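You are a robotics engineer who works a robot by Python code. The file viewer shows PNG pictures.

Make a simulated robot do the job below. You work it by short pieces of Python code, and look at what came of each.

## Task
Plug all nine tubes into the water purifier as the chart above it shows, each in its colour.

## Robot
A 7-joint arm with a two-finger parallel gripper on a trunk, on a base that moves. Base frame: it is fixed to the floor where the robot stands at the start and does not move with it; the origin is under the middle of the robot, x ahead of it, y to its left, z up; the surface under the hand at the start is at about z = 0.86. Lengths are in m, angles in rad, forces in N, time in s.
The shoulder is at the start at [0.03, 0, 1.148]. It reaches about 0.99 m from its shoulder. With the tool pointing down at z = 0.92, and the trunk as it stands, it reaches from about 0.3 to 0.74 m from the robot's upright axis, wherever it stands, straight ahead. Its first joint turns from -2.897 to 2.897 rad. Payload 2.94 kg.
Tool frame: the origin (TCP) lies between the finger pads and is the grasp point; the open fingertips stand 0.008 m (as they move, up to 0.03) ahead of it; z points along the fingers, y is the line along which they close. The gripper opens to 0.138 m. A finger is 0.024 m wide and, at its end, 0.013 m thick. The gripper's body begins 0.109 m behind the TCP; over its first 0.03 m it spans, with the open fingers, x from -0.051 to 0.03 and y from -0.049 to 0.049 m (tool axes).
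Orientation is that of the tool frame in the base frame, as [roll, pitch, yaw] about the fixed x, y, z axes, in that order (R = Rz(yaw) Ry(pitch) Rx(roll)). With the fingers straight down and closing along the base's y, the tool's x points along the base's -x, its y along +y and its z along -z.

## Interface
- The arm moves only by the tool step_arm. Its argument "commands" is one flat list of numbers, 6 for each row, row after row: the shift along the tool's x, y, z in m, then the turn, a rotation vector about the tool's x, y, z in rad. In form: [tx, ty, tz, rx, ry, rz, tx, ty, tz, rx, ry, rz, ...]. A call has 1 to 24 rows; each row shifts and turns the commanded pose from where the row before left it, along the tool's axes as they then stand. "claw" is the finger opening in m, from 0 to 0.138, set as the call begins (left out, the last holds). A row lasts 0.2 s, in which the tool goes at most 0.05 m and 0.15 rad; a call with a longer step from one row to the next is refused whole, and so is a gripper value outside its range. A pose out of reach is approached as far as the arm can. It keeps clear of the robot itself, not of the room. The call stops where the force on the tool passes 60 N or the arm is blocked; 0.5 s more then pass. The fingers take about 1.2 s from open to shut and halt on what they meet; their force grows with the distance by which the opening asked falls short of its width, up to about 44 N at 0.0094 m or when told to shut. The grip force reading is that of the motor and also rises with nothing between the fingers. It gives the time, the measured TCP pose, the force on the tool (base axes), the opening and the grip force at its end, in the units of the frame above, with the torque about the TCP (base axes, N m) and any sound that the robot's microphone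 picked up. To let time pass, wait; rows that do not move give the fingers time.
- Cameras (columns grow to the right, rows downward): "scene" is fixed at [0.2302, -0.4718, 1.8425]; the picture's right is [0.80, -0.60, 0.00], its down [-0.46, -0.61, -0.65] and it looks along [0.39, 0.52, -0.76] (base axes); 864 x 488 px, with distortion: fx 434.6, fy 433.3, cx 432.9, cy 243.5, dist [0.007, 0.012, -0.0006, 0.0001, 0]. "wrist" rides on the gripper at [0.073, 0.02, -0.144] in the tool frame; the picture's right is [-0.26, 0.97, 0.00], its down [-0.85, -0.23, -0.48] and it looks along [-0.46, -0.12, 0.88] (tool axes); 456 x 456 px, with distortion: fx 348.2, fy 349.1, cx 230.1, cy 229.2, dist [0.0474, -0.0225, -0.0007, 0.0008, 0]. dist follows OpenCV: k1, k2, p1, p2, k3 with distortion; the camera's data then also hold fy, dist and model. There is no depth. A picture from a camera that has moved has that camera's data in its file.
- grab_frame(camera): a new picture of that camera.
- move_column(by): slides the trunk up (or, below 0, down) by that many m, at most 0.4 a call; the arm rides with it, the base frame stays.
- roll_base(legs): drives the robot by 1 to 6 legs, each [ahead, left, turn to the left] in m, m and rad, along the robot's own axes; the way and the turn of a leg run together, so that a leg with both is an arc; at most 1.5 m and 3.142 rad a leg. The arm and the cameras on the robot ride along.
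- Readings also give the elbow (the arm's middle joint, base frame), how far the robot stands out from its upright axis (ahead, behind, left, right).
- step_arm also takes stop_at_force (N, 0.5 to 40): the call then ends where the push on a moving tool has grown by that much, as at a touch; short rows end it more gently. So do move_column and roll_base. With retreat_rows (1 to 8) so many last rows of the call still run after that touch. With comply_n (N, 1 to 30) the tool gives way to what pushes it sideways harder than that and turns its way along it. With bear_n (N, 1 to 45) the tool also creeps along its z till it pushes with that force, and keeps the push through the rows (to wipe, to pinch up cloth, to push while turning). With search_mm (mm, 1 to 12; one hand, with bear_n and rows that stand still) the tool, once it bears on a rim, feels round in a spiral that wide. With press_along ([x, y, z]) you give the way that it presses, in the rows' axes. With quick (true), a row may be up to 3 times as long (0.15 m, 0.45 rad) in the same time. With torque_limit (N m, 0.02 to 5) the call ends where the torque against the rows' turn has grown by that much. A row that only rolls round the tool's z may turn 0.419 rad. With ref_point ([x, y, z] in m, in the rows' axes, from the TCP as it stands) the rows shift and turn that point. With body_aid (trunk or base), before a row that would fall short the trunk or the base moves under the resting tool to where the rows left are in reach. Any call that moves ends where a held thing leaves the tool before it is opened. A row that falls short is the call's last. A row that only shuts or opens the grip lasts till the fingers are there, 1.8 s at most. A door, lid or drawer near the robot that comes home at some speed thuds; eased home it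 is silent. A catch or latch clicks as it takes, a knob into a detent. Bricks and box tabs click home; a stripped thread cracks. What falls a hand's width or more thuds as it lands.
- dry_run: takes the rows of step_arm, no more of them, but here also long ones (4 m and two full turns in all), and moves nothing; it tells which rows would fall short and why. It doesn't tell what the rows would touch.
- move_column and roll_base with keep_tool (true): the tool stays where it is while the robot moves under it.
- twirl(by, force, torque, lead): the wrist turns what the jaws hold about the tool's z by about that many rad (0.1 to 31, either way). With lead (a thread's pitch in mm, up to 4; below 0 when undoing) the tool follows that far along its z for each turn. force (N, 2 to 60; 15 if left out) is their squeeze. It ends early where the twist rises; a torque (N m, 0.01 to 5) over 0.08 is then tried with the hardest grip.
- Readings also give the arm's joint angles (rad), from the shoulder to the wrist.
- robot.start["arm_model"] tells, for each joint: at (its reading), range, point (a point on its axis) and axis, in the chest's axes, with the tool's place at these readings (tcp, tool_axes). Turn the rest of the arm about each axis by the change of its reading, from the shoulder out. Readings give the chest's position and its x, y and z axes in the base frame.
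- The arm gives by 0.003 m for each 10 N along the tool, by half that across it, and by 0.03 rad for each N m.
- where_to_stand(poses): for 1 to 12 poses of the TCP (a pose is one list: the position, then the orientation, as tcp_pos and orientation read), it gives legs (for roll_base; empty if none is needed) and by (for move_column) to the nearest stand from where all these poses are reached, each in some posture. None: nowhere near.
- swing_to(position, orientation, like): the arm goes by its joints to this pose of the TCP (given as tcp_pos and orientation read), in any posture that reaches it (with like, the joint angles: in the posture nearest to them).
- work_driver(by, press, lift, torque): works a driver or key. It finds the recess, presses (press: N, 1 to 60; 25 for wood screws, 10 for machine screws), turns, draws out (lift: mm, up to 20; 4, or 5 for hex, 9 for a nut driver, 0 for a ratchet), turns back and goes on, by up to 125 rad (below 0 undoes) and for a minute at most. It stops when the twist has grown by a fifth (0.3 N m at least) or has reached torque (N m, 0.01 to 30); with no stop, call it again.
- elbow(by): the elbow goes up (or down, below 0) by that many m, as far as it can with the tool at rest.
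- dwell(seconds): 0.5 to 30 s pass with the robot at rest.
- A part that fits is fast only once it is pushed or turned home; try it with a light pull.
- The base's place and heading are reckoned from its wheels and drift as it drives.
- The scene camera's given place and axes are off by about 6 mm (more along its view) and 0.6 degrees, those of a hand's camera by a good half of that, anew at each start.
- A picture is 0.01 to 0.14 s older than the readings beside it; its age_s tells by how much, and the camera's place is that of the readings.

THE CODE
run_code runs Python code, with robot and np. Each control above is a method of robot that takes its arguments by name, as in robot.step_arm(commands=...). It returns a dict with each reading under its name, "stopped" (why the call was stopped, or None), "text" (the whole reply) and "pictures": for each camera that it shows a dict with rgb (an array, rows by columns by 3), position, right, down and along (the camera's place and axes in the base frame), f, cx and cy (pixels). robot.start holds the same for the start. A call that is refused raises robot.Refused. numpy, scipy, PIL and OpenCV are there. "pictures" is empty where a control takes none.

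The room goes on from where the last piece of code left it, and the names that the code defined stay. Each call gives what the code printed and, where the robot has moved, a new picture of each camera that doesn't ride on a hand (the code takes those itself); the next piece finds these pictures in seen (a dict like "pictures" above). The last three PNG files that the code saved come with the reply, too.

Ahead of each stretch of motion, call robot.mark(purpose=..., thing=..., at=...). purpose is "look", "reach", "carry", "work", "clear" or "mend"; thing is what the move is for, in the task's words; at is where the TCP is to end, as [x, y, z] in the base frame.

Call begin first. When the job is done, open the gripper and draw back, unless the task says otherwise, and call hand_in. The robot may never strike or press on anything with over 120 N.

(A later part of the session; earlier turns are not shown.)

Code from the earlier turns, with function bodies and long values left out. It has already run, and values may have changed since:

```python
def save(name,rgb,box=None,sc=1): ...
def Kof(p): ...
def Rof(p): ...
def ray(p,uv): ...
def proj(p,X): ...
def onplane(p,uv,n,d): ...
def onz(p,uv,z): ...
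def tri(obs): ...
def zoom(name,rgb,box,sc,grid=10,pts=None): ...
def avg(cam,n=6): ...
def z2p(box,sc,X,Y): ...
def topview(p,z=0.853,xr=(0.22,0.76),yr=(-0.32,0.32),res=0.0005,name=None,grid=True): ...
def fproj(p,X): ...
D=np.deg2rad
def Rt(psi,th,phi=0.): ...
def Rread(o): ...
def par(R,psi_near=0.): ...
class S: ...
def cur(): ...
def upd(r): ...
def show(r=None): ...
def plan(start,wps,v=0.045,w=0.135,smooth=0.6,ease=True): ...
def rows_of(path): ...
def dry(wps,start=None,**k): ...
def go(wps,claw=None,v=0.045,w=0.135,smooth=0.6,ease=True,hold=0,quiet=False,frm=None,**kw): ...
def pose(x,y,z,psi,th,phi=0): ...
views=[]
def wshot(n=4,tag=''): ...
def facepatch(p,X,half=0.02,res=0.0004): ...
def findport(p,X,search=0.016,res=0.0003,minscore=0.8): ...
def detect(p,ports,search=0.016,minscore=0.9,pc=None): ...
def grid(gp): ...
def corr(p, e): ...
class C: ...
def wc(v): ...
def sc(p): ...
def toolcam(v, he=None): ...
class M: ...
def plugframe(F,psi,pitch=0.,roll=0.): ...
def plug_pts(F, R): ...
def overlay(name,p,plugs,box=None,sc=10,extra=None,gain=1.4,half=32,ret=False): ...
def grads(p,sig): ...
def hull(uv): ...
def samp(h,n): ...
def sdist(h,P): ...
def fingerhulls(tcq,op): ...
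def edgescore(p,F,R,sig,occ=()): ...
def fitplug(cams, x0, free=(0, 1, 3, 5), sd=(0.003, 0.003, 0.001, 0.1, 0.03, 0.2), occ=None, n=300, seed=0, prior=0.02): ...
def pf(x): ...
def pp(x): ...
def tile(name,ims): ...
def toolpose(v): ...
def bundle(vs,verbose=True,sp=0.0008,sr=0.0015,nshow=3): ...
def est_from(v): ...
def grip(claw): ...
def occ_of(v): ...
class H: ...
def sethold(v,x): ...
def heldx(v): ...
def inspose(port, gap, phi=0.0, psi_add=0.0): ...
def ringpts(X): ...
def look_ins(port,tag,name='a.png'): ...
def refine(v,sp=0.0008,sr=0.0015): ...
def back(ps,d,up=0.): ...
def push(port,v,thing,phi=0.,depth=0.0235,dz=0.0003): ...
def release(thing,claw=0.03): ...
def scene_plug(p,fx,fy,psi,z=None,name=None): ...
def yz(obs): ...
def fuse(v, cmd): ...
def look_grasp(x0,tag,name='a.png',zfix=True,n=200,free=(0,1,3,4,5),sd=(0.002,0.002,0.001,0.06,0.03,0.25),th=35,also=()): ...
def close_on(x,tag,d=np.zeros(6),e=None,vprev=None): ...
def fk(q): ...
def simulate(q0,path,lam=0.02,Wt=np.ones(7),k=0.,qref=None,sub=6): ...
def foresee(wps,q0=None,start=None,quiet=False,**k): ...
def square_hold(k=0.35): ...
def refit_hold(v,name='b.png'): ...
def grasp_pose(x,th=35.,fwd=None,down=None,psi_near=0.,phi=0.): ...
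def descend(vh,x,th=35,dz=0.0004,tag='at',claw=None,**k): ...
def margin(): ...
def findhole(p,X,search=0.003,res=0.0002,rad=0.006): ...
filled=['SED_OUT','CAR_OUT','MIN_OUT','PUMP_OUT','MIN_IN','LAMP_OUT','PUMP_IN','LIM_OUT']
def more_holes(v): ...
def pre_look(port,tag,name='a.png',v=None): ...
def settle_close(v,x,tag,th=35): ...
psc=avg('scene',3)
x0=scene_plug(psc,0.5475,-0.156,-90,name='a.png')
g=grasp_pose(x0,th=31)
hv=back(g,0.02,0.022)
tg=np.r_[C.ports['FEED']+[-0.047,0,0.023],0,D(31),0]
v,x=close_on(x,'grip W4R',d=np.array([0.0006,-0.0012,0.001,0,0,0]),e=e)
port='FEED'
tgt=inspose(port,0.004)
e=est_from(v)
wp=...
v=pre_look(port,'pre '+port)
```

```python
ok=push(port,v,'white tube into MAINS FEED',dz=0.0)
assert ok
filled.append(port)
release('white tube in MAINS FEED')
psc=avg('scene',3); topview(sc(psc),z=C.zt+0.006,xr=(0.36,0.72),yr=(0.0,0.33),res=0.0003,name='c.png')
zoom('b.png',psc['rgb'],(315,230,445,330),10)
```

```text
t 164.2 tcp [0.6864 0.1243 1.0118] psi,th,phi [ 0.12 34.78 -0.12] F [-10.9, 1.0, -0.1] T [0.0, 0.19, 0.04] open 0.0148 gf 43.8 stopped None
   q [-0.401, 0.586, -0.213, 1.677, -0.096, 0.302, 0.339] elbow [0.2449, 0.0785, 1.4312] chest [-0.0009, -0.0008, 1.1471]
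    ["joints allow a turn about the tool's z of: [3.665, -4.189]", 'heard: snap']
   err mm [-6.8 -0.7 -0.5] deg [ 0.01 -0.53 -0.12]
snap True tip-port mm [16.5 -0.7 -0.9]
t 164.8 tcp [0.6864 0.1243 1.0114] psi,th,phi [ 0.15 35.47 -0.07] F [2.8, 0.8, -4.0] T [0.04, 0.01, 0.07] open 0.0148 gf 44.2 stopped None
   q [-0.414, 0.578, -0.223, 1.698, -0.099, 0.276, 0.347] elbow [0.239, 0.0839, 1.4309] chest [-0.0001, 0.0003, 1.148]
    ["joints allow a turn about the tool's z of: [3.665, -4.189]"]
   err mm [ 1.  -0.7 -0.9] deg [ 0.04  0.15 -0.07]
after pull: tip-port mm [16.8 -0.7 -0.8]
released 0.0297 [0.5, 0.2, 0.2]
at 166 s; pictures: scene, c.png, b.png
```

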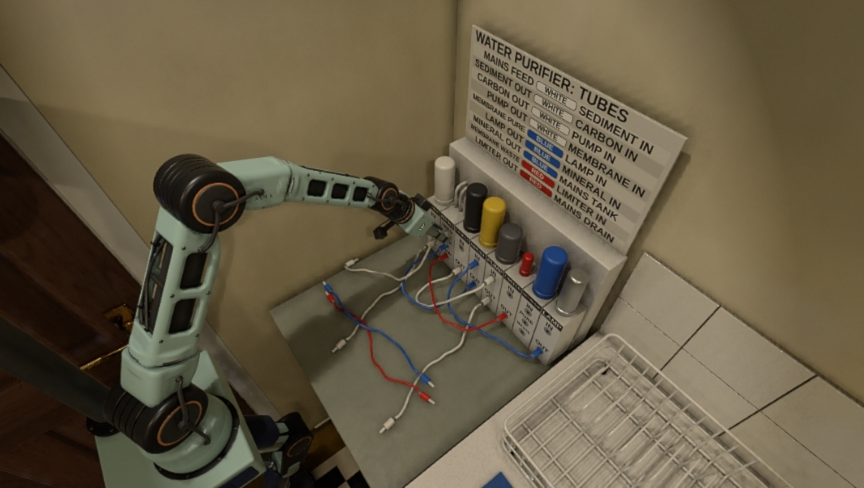

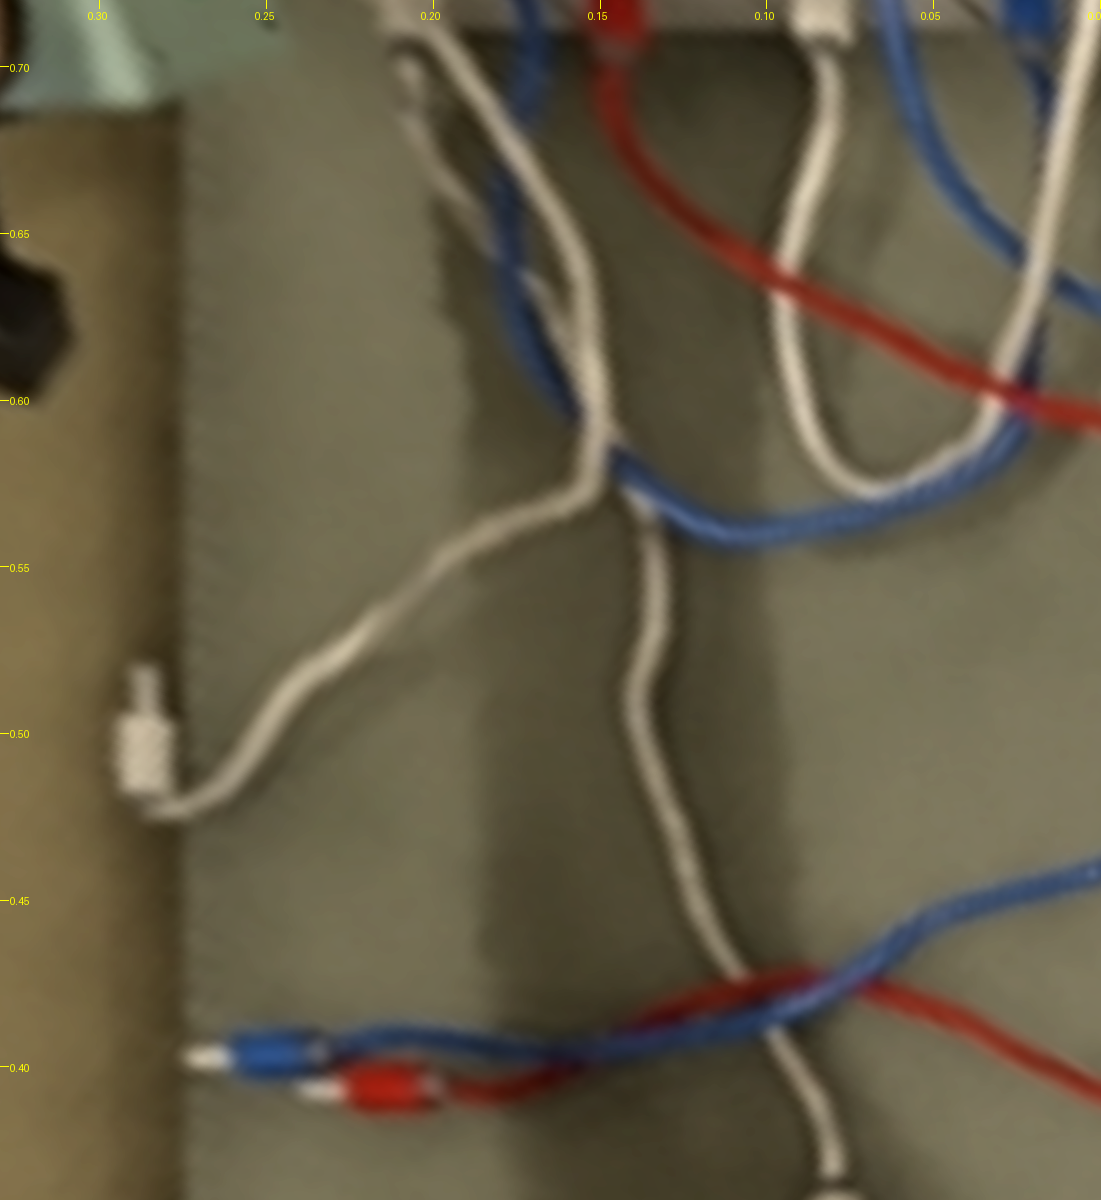

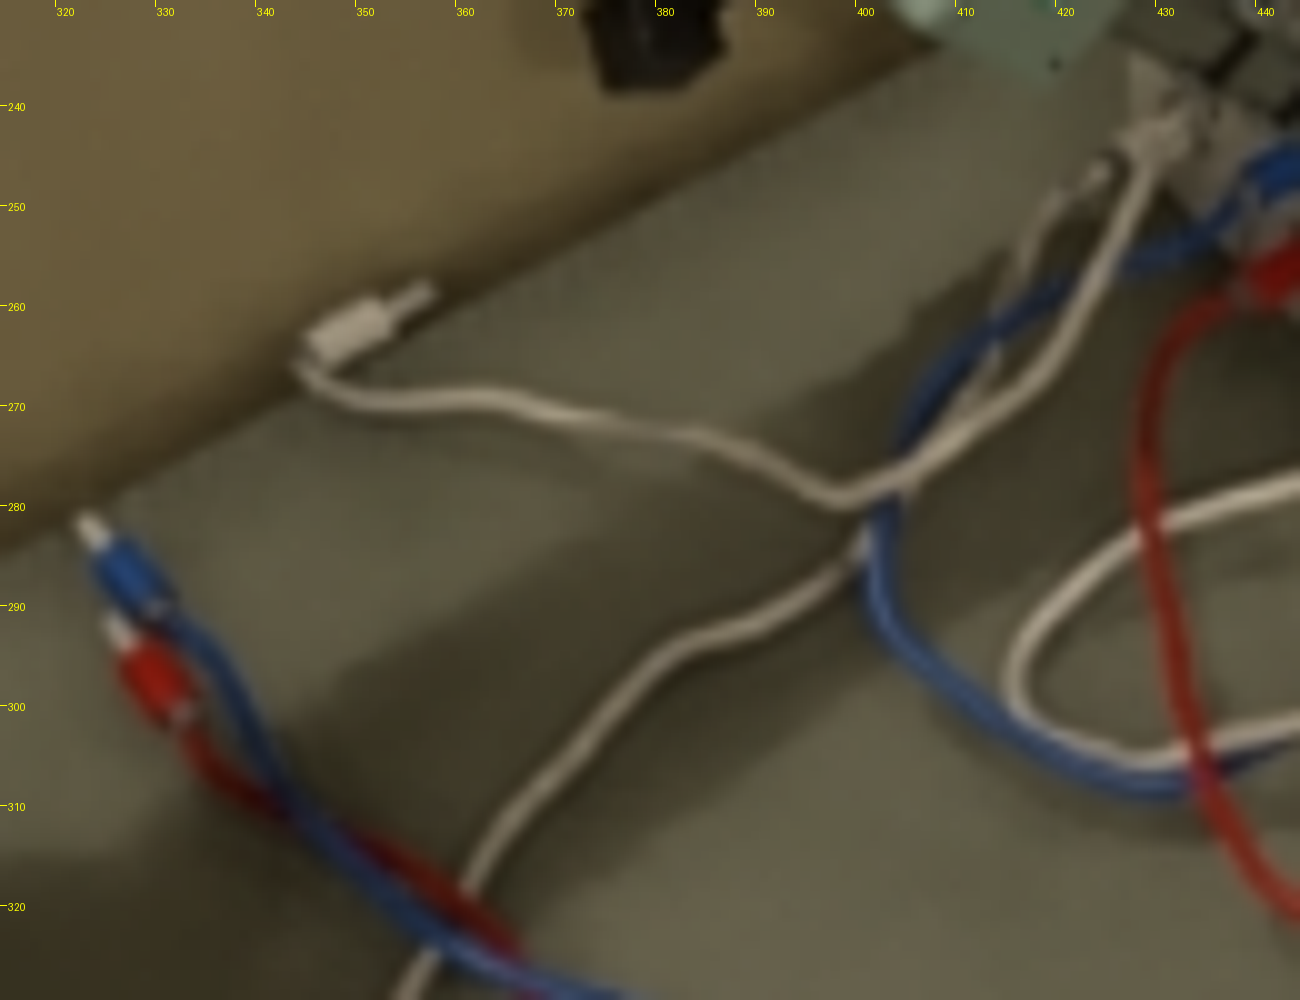

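```python
e=S.cmd
hv=pose(0.538,0.195,0.945,122,25)
wp=[back(e,0.04,0.005),pose(0.585,0.15,1.05,45,26),pose(0.545,0.185,0.99,105,25),hv]
foresee(wp,w=0.145)
robot.mark(purpose='mend',thing='white tube from MAINS FEED, its plug lies against the wall',at=[0.53,0.222,0.892])
go(wp,frm=e,w=0.145)
vh=wshot(tag='hover W4 tube'); fuse(vh,S.cmd); save('a.png',vh['rgb'],None,2)
A=topview(wc(vh),z=C.zt+0.0032,xr=(0.44,0.60),yr=(0.15,0.32),res=0.0002,name='b.png')
B=topview(sc(psc),z=C.zt+0.0032,xr=(0.44,0.60),yr=(0.15,0.32),res=0.0002,name='c.png')
```

```text
17 rows; elbow y -0.07..0.08 zmin 1.35; wrist y 0.05..0.13 xmax 0.60; cam xmax 0.60 y 0.03..0.15 zmin 1.045; err 0.0014; max dq 0.22 
    margins [2.43 1.14 1.84 0.76 2.7  0.93 1.22] end q [ 0.28  0.92  0.73  1.44 -0.16  1.08 -1.78] elbow [ 0.33 -0.06  1.35]
t 169.8 tcp [0.5362 0.1952 0.9452] psi,th,phi [121.74  24.87   0.03] F [-0.3, 0.0, 0.3] T [0.01, 0.01, -0.01] open 0.0297 gf 0.1 stopped None
   q [0.281, 0.913, 0.73, 1.445, -0.162, 1.077, -1.78] elbow [0.3242, -0.0588, 1.3463] chest [-0.0013, 0.0008, 1.1476]
    ["joints allow a turn about the tool's z of: [5.411, -1.745]"]
   err mm [-1.8  0.2  0.2] deg [-0.26 -0.13  0.03]
at 170 s; pictures: scene, a.png, b.png, c.png
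```

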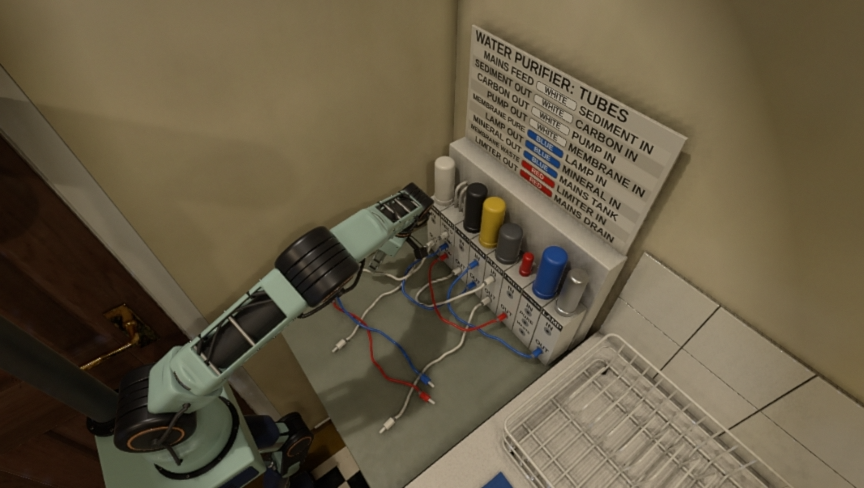

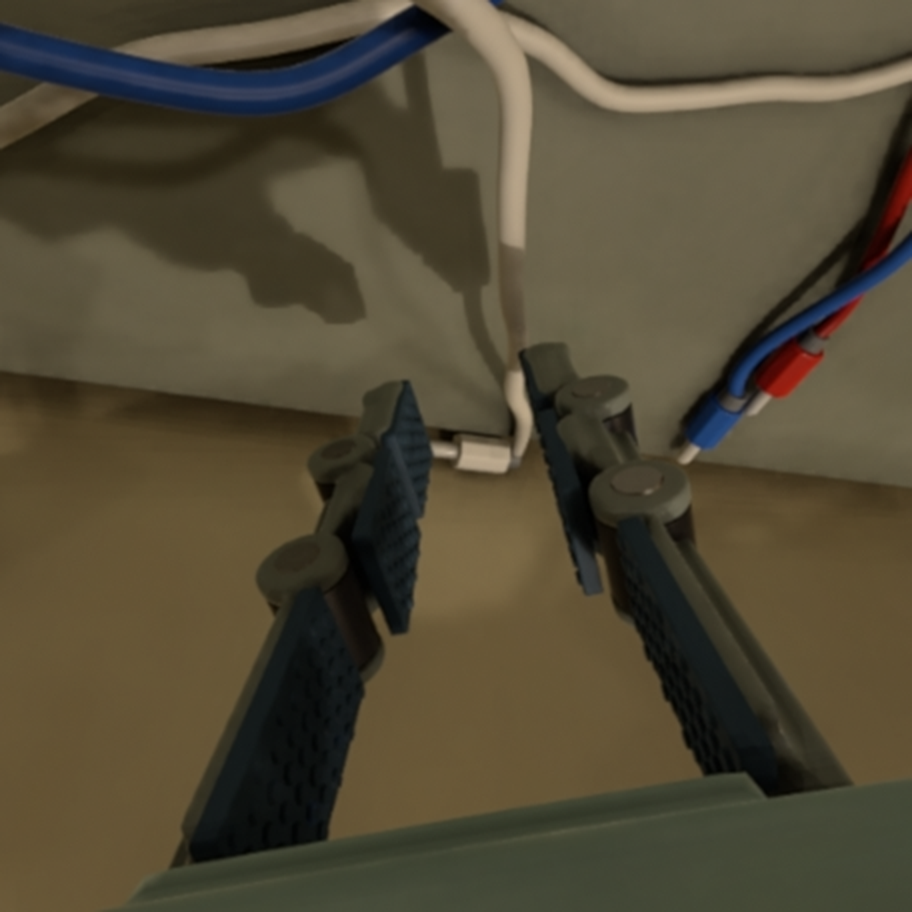

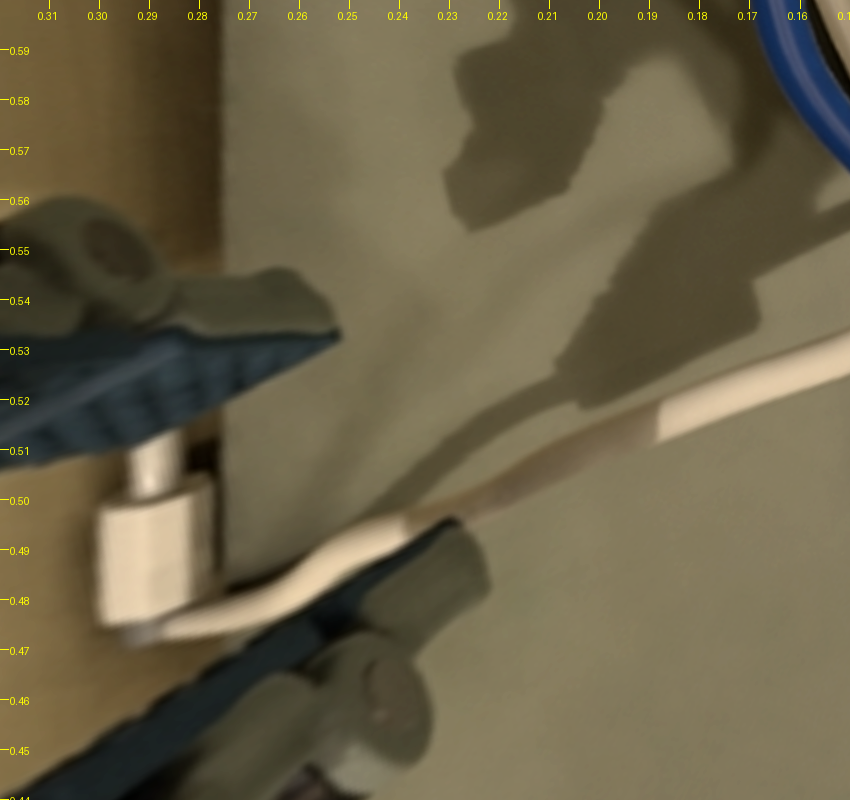

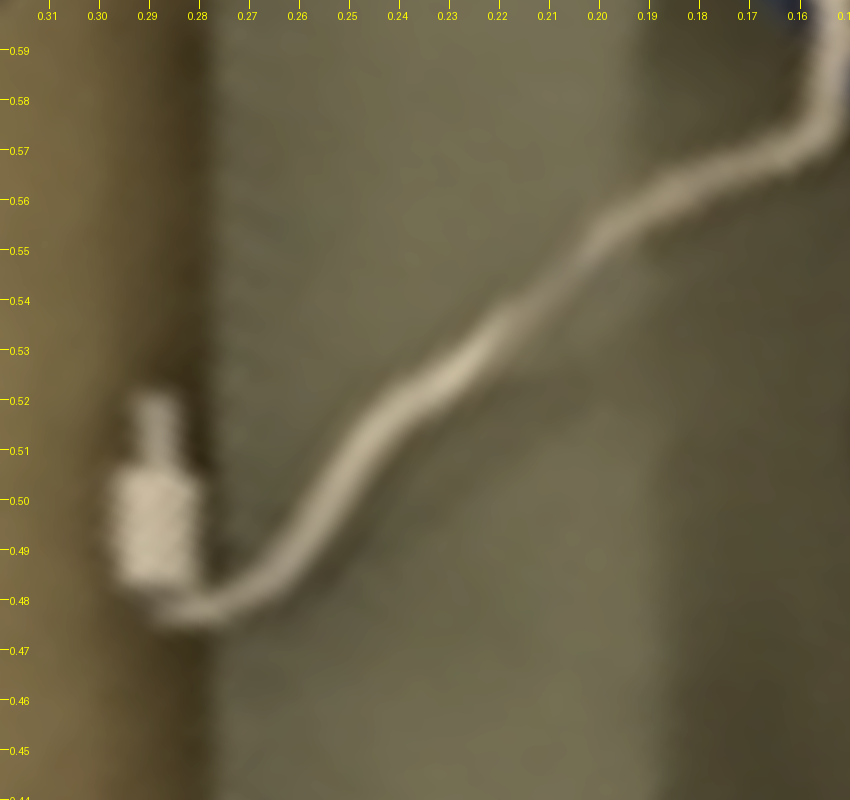

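```python
def curve3d(pa,ptsa,pb,ptsb,n=400):
    ptsb=np.array(ptsb,float); s=np.r_[0,np.cumsum(np.linalg.norm(np.diff(ptsb,axis=0),axis=1))]; t=np.linspace(0,s[-1],n)
    Bq=np.stack([np.interp(t,s,ptsb[:,i]) for i in range(2)],1); Rb=np.array([ray(pb,u) for u in Bq]); out=[]
    for u in ptsa:
        ra=ray(pa,u); nn=np.cross(ra,Rb); nn/=np.linalg.norm(nn,axis=1)[:,None]; d=np.abs(nn@(pb['position']-pa['position'])); j=d.argmin()
        out.append(np.r_[tri([(pa,u),(pb,Bq[j])])[0],d[j]])
    return np.array(out)
wa=np.array([(519,452),(523,425),(515,390),(515,350),(512,300),(512,250),(513,200),(516,140),(512,80),(490,35)])/2-.5
sb=[z2p((315,230),10,*u) for u in [(303,368),(325,390),(360,402),(420,402),(480,398),(520,403),(570,417),(640,430),(700,438),(760,462),(810,490),(840,497),(900,476),(960,435),(1040,378)]]
cv=curve3d(wc(vh),wa,sc(psc),sb); print(cv.round(4))
xp,s=fitplug([wc(vh),sc(psc)],[0.503,0.283,0.872,0,0,0],free=(0,1,2,3,4,5),sd=(0.003,0.003,0.003,0.06,0.06,0.2),occ=[occ_of(vh),()],n=400); print(pp(xp),s)
```

```text
[[0.4766 0.2808 0.868  0.0002]
 [0.4826 0.2622 0.8696 0.0001]
 [0.5078 0.2189 0.8957 0.    ]
 [0.5184 0.1959 0.9038 0.0001]
 [0.5302 0.1723 0.9134 0.    ]
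 [0.5384 0.1545 0.9203 0.0001]
 [0.5434 0.1422 0.9224 0.0002]
 [0.5474 0.1308 0.9225 0.0002]
 [0.5523 0.121  0.9235 0.0002]
 [0.56   0.1134 0.9298 0.    ]]
front [0.5036 0.2858 0.8677] yaw,pitch,roll [-0.   0.8 -1.5] 4.024890531785131
at 170 s; pictures: none, as the robot has not moved
```

```python
def width_at(v,row,c0,half=14):
    pr=v['rgb'][row,int(c0)-half:int(c0)+half+1].astype(float)[:,0]; xs=np.arange(len(pr)); fine=np.linspace(0,len(pr)-1,400)
    from scipy.interpolate import CubicSpline
    gq=CubicSpline(xs,pr)(fine,1); l=fine[:200][gq[:200].argmax()]; r=fine[200:][gq[200:].argmin()]
    return r-l,(l+r)/2+int(c0)-half
q=wc(vh)
for row,c0 in((70,258),(85,257),(100,256),(115,256),(188,257),(195,257),(205,260)):
    w_,c=width_at(vh,row,c0); r_=ray(q,(c,row)); out=[]
    for dia in(0.006,0.00635):
        depth=q['f']*dia/w_; out.append((q['position']+r_*depth/(r_@q['along'])).round(3))
    print(row,round(w_,1),out)
# reference: the white tube lying on the table in an earlier view
for row,c0 in((20,228),(60,226),(100,222)):
    u=[u for u in views if u['tag']=='at W2F'][0]; w_,c=width_at(u,row,c0,18); X=onz(wc(u),(c,row),C.zt+0.0032); print('ref dia',w_*((X-wc(u)['position'])@wc(u)['along'])/q['f'])
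```

```text
70 13.8 [array([0.54 , 0.14 , 0.902]), array([0.537, 0.144, 0.894])]
85 13.1 [array([0.537, 0.148, 0.899]), array([0.533, 0.153, 0.89 ])]
100 12.8 [array([0.535, 0.154, 0.901]), array([0.532, 0.159, 0.892])]
115 20.1 [array([0.556, 0.128, 0.957]), array([0.554, 0.131, 0.952])]
188 9.0 [array([0.504, 0.223, 0.885]), array([0.499, 0.231, 0.876])]
195 10.2 [array([0.515, 0.207, 0.908]), array([0.51 , 0.215, 0.9  ])]
205 9.5 [array([0.506, 0.22 , 0.904]), array([0.501, 0.228, 0.895])]
ref dia 0.006439342139149799
ref dia 0.006345290804515644
ref dia 0.006290125869573666
at 170 s; pictures: none, as the robot has not moved
```

```python
e=est_from(vh); g=pose(0.5105,0.2123,0.900,119,25)
go([back(g,0.005,0.012),g],frm=e,v=0.02)
v=wshot(tag='at W4 tube'); fuse(v,S.cmd)
wb=None
save('a.png',v['rgb'],None,2)
r=grip(0.002)
v2=wshot(tag='grip W4 tube'); save('b.png',v2['rgb'],None,2)
```

```text
t 171.0 tcp [0.5113 0.2128 0.8999] psi,th,phi [119.09  25.04   0.24] F [-0.4, -0.1, 0.5] T [-0.02, -0.01, 0.02] open 0.0297 gf 0.3 stopped None
   q [0.265, 0.934, 0.707, 1.573, -0.164, 0.908, -1.726] elbow [0.3321, -0.0612, 1.3387] chest [-0.0009, 0.0008, 1.1476]
    ["joints allow a turn about the tool's z of: [5.411, -1.92]"]
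   err mm [ 0.8  0.5 -0.1] deg [0.09 0.04 0.24]
t 172.0 tcp [0.5105 0.2134 0.9002] psi,th,phi [119.09  25.04   0.24] F [-0.2, -0.4, -0.8] T [-0.04, 0.01, -0.01] open 0.0041 gf 44.5 stopped None
   q [0.265, 0.932, 0.707, 1.576, -0.164, 0.906, -1.724] elbow [0.3291, -0.0573, 1.3429] chest [-0.001, 0.0008, 1.1476]
    ['mean force: [-0.17, 0.26, 0.09]', "joints allow a turn about the tool's z of: [5.411, -1.92]"]
at 173 s; pictures: scene, a.png, b.png
```

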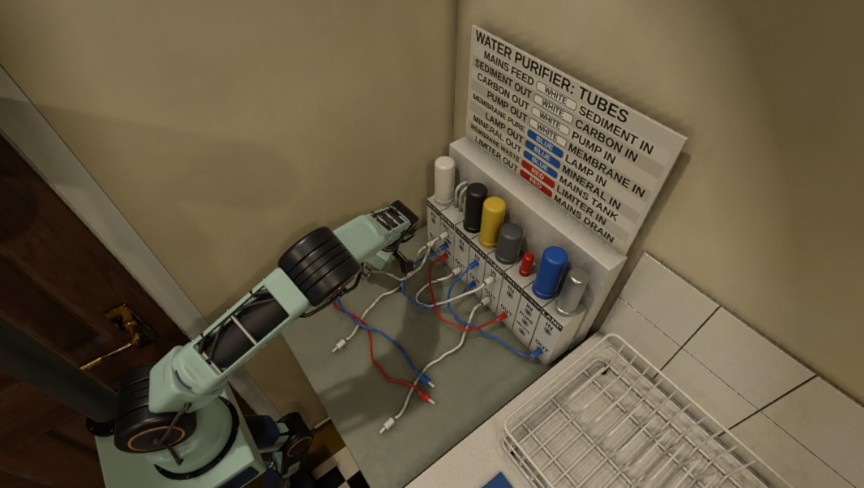

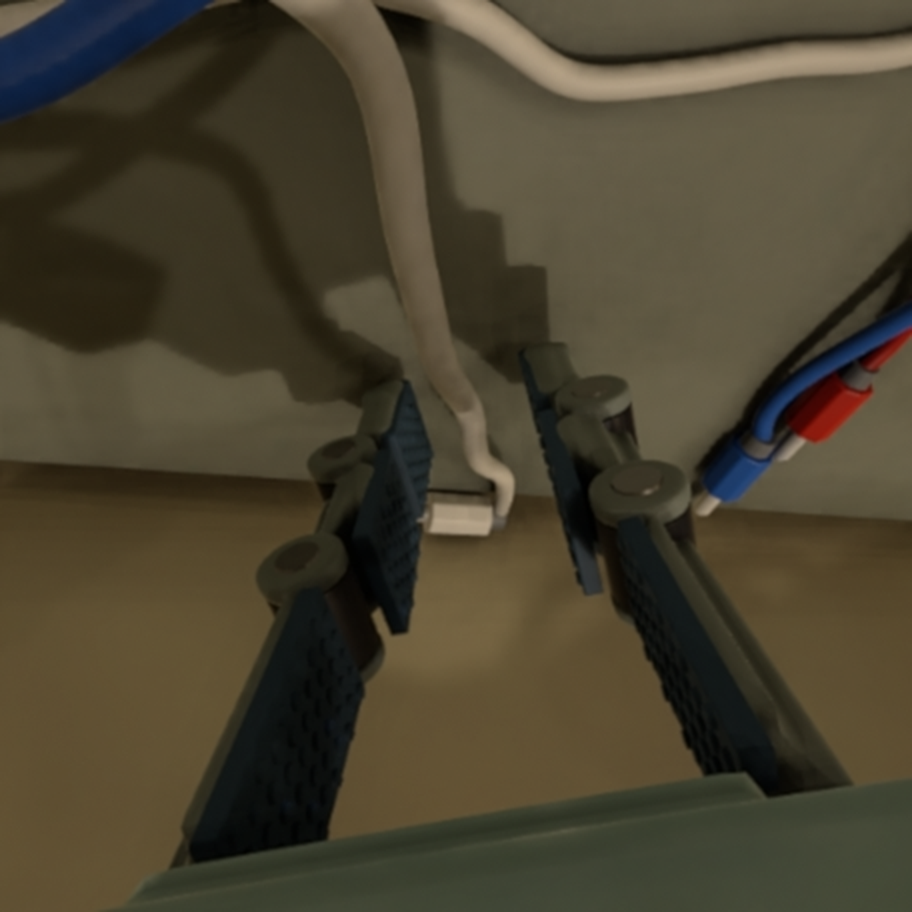

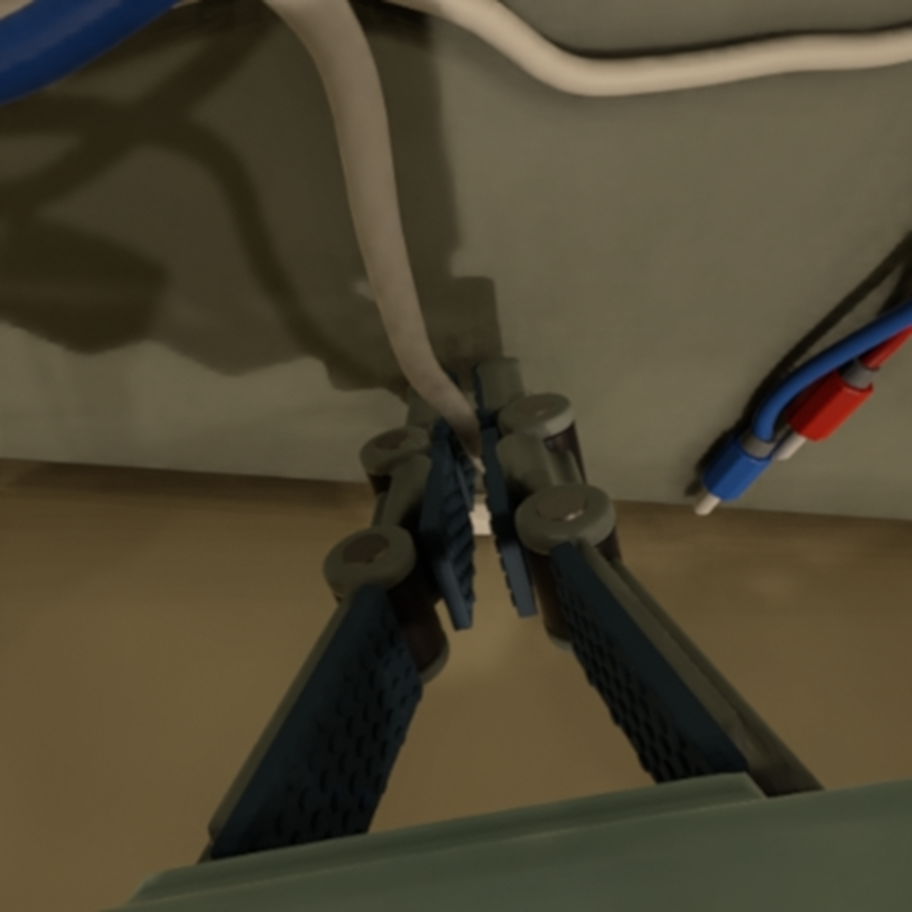

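```python
e=S.cmd
wp=[e+[0,-0.008,0.025,0,0,0],pose(0.495,0.13,0.932,131,25),pose(0.49,0.112,0.903,135,25)]
foresee(wp,start=e,v=0.03)
robot.mark(purpose='mend',thing='white tube from MAINS FEED, plug away from the wall',at=[0.49,0.112,0.903])
go(wp,frm=e,v=0.03)
v=wshot(tag='W4 moved'); fuse(v,S.cmd); save('a.png',v['rgb'],None,2)
```

```text
6 rows; elbow y -0.11..-0.06 zmin 1.34; wrist y 0.03..0.11 xmax 0.57; cam xmax 0.58 y -0.00..0.08 zmin 1.000; err 0.0008; max dq 0.09 
    margins [2.42 1.13 1.81 0.96 2.6  0.94 0.95] end q [ 0.44  0.93  0.74  1.6  -0.26  1.07 -2.05] elbow [ 0.31 -0.11  1.34]
t 175.1 tcp [0.4891 0.1126 0.9026] psi,th,phi [135.01  24.81  -0.02] F [0.6, 0.5, -1.7] T [-0.01, -0.01, 0.0] open 0.0045 gf 46.4 stopped None
   q [0.44, 0.923, 0.74, 1.609, -0.258, 1.061, -2.053] elbow [0.3144, -0.1075, 1.3457] chest [-0.0011, 0.0009, 1.1476]
    ["joints allow a turn about the tool's z of: [5.934, -1.571]"]
   err mm [-0.9  0.6 -0.4] deg [ 0.01 -0.19 -0.02]
at 176 s; pictures: scene, a.png
```

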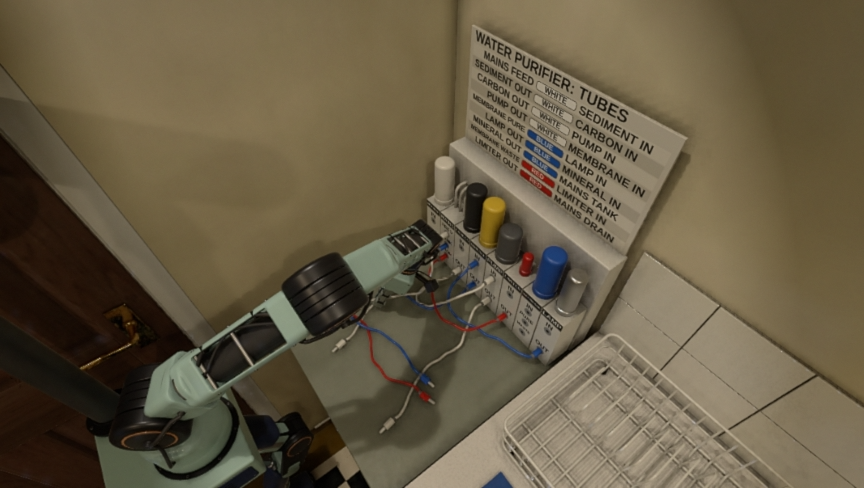

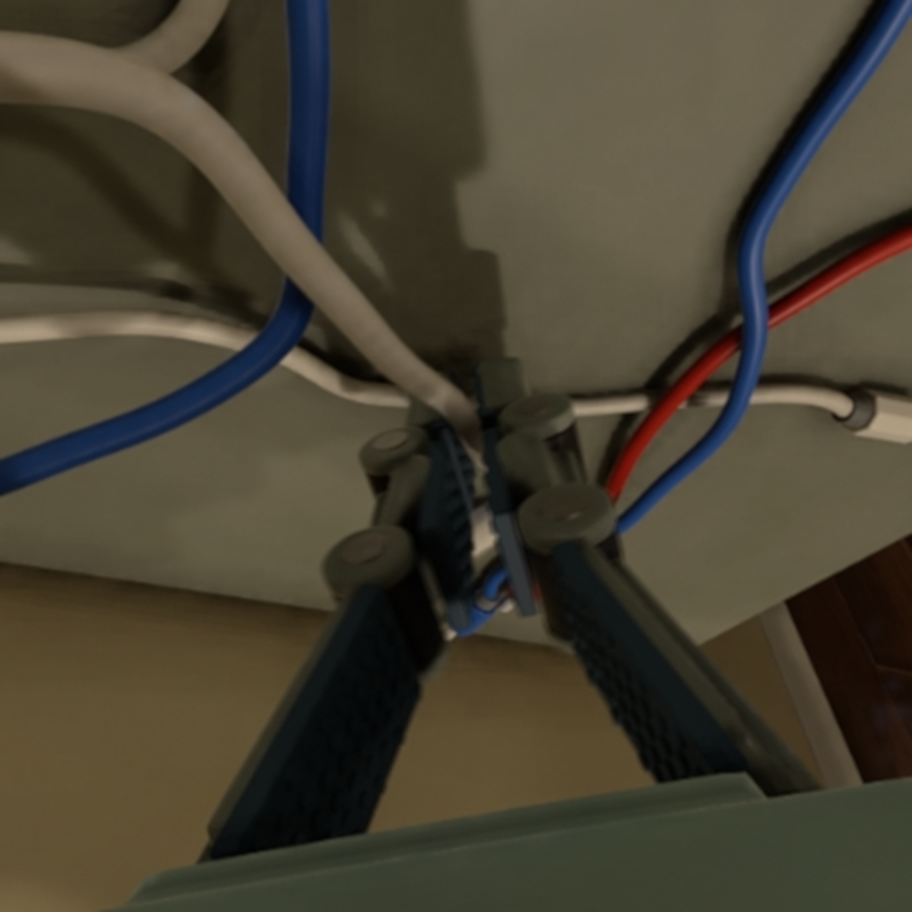

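```python
grip(0.03)
v=wshot(tag='W4 let go'); fuse(v,S.cmd); save('a.png',v['rgb'],None,2)
topview(wc(v),z=C.zp,xr=(0.38,0.56),yr=(0.10,0.30),res=0.00025,name='b.png')
```

```text
t 179.4 tcp [0.4893 0.1129 0.9026] psi,th,phi [135.1   24.81  -0.08] F [-0.9, -0.4, 1.1] T [-0.01, 0.0, 0.02] open 0.0299 gf 0.0 stopped None
   q [0.442, 0.923, 0.742, 1.611, -0.258, 1.059, -2.051] elbow [0.3144, -0.1075, 1.3457] chest [-0.001, 0.0008, 1.1476]
    ['mean force: [-0.22, -0.15, -0.44]', "joints allow a turn about the tool's z of: [5.934, -1.571]"]
at 179 s; pictures: scene, a.png, b.png
```

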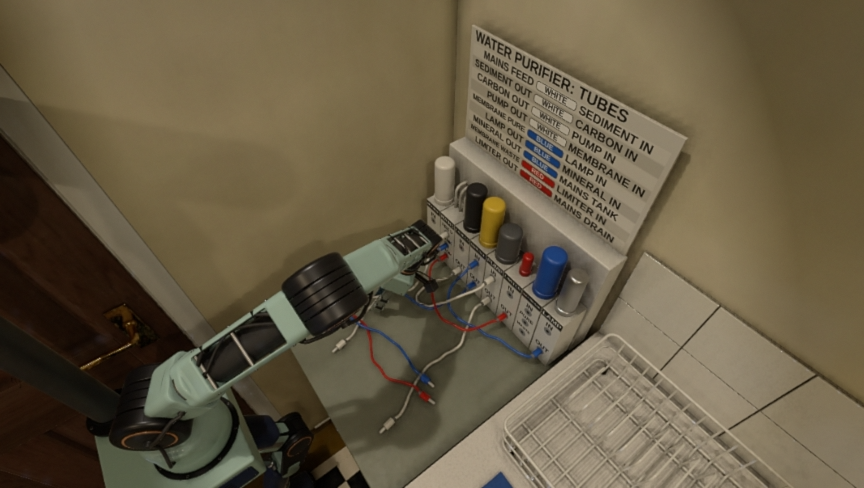

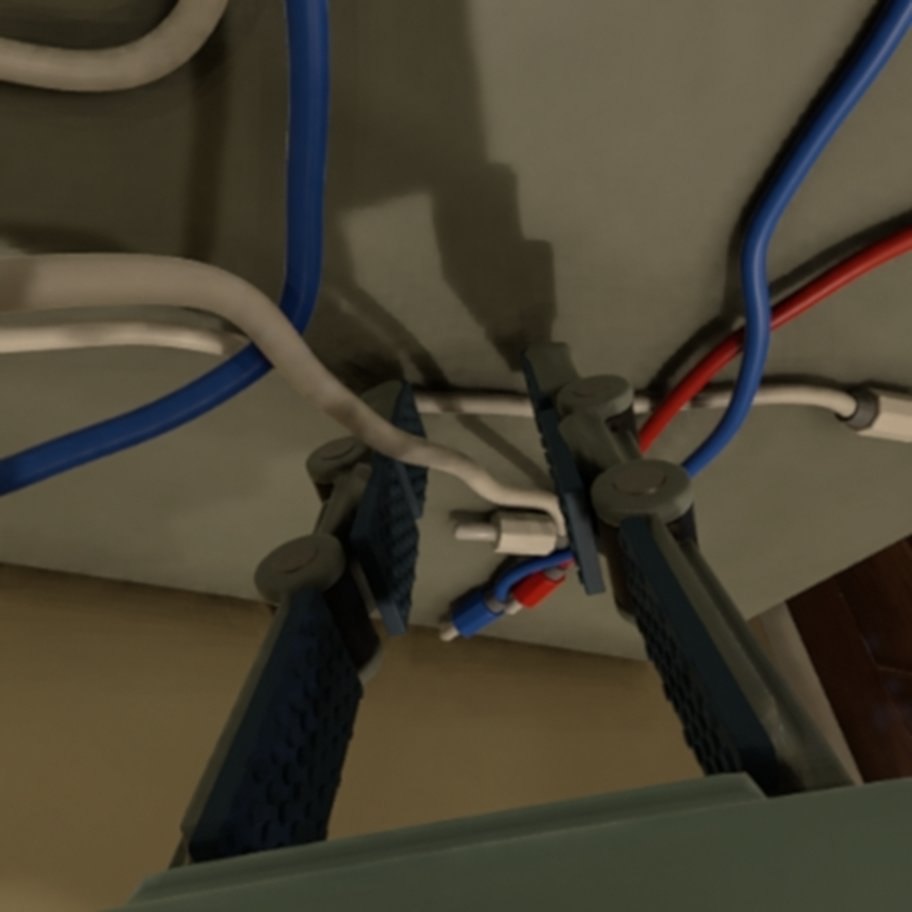

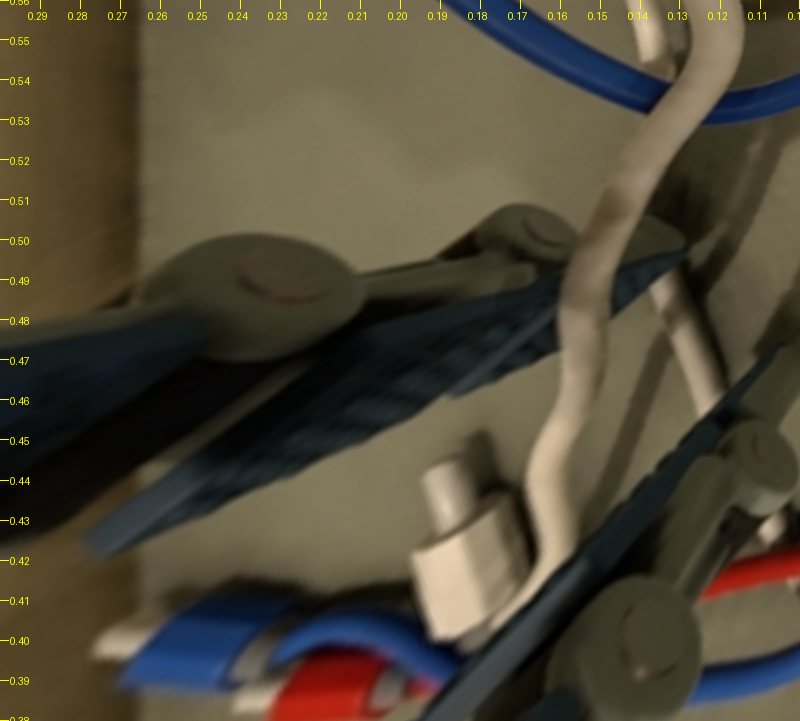

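```python
e=S.cmd
hv=pose(0.405,0.16,0.975,30,28)
wp=[back(e,0.055),pose(0.46,0.125,0.995,95,24),hv]
foresee(wp,w=0.145); r=dry(wp,start=e,w=0.145); assert 'every row' in r['text']
robot.mark(purpose='reach',thing='white tube from MAINS FEED, free plug',at=[0.41,0.175,0.892])
go(wp,frm=e,w=0.145)
vh=wshot(tag='hover W4L'); detect(vh,{k:X for k,X in C.ports.items() if k not in filled},0.008,minscore=0.95,pc=wc(vh)); refine(vh); fuse(vh,S.cmd); save('a.png',vh['rgb'],None,2)
topview(wc(vh),z=C.zp,xr=(0.36,0.56),yr=(0.10,0.31),res=0.00025,name='b.png')
psc=avg('scene',3); topview(sc(psc),z=C.zp,xr=(0.36,0.56),yr=(0.10,0.31),res=0.00025,name='c.png')
```

```text
15 rows; elbow y -0.11..0.01 zmin 1.34; wrist y 0.01..0.10 xmax 0.58; cam xmax 0.58 y -0.02..0.10 zmin 1.004; err 0.0016; max dq 0.21 
    margins [2.23 1.14 1.75 0.07 2.34 0.84 0.94] end q [ 0.1   0.13  0.46  2.5   0.49  0.05 -0.66] elbow [0.11 0.01 1.5 ]
15 rows; every row is in reach
t 182.9 tcp [0.4053 0.1588 0.9761] psi,th,phi [29.87 28.02 -0.03] F [0.6, -0.4, 1.0] T [0.01, 0.0, 0.03] open 0.0299 gf 0.1 stopped None
   q [0.094, 0.127, 0.459, 2.499, 0.476, 0.054, -0.644] elbow [0.1066, 0.0082, 1.498] chest [-0.001, 0.0007, 1.1476]
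    ["joints allow a turn about the tool's z of: [4.363, -4.189]"]
   err mm [ 0.3 -1.2  1.1] deg [-0.13  0.02 -0.03]
at 183 s; pictures: scene, a.png, b.png, c.png
```

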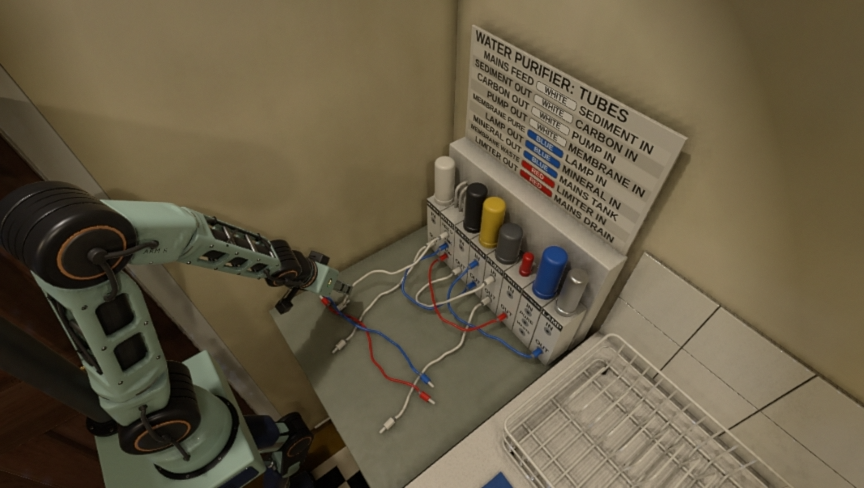

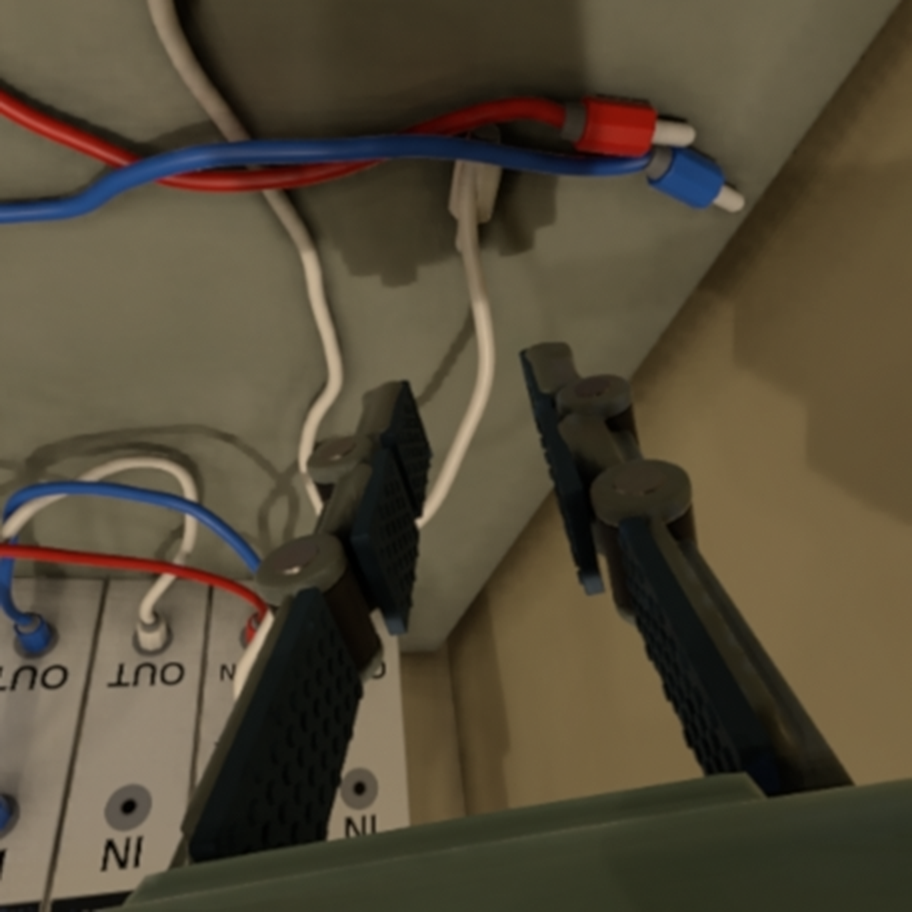

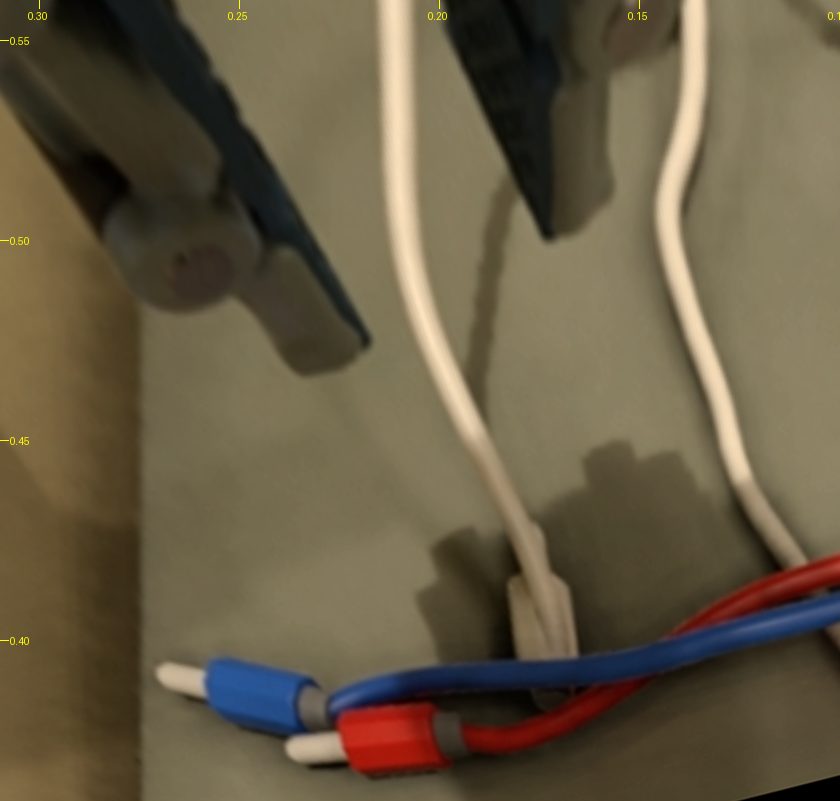

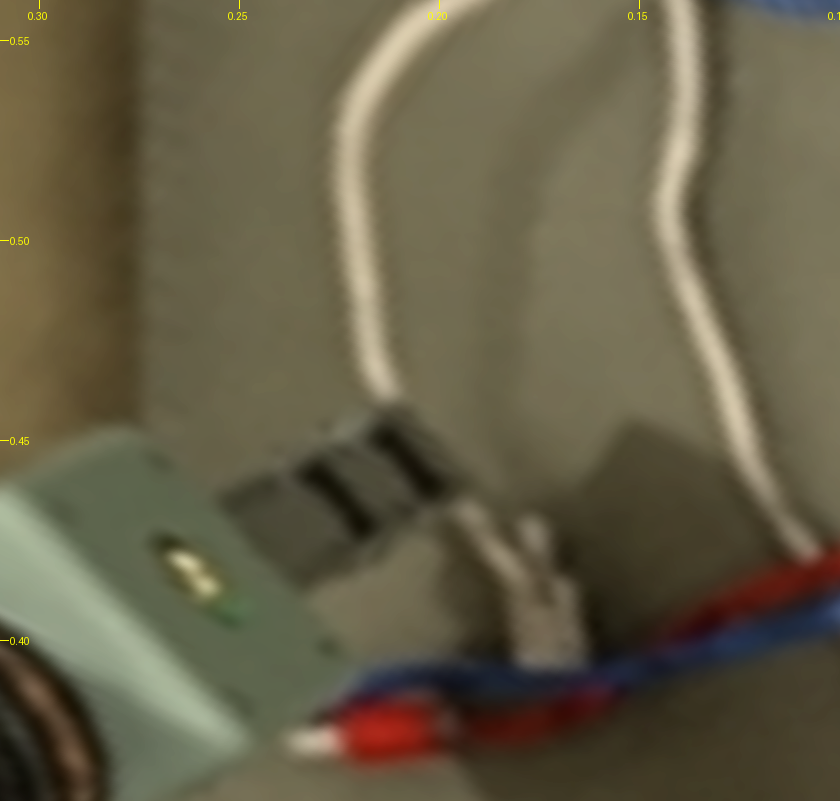

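```python
zoom('a.png',np.clip(vh['rgb']*1.9,0,255).astype(np.uint8),(195,40,285,150),11)
zoom('b.png',np.clip(psc['rgb']*1.9,0,255).astype(np.uint8),(322,272,372,322),18)
vprev=[u for u in views if u['tag']=='W4 let go'][0]
zoom('c.png',np.clip(vprev['rgb']*1.7,0,255).astype(np.uint8),(210,220,310,310),11)
```

```text
at 183 s; pictures: a.png, b.png, c.png
```

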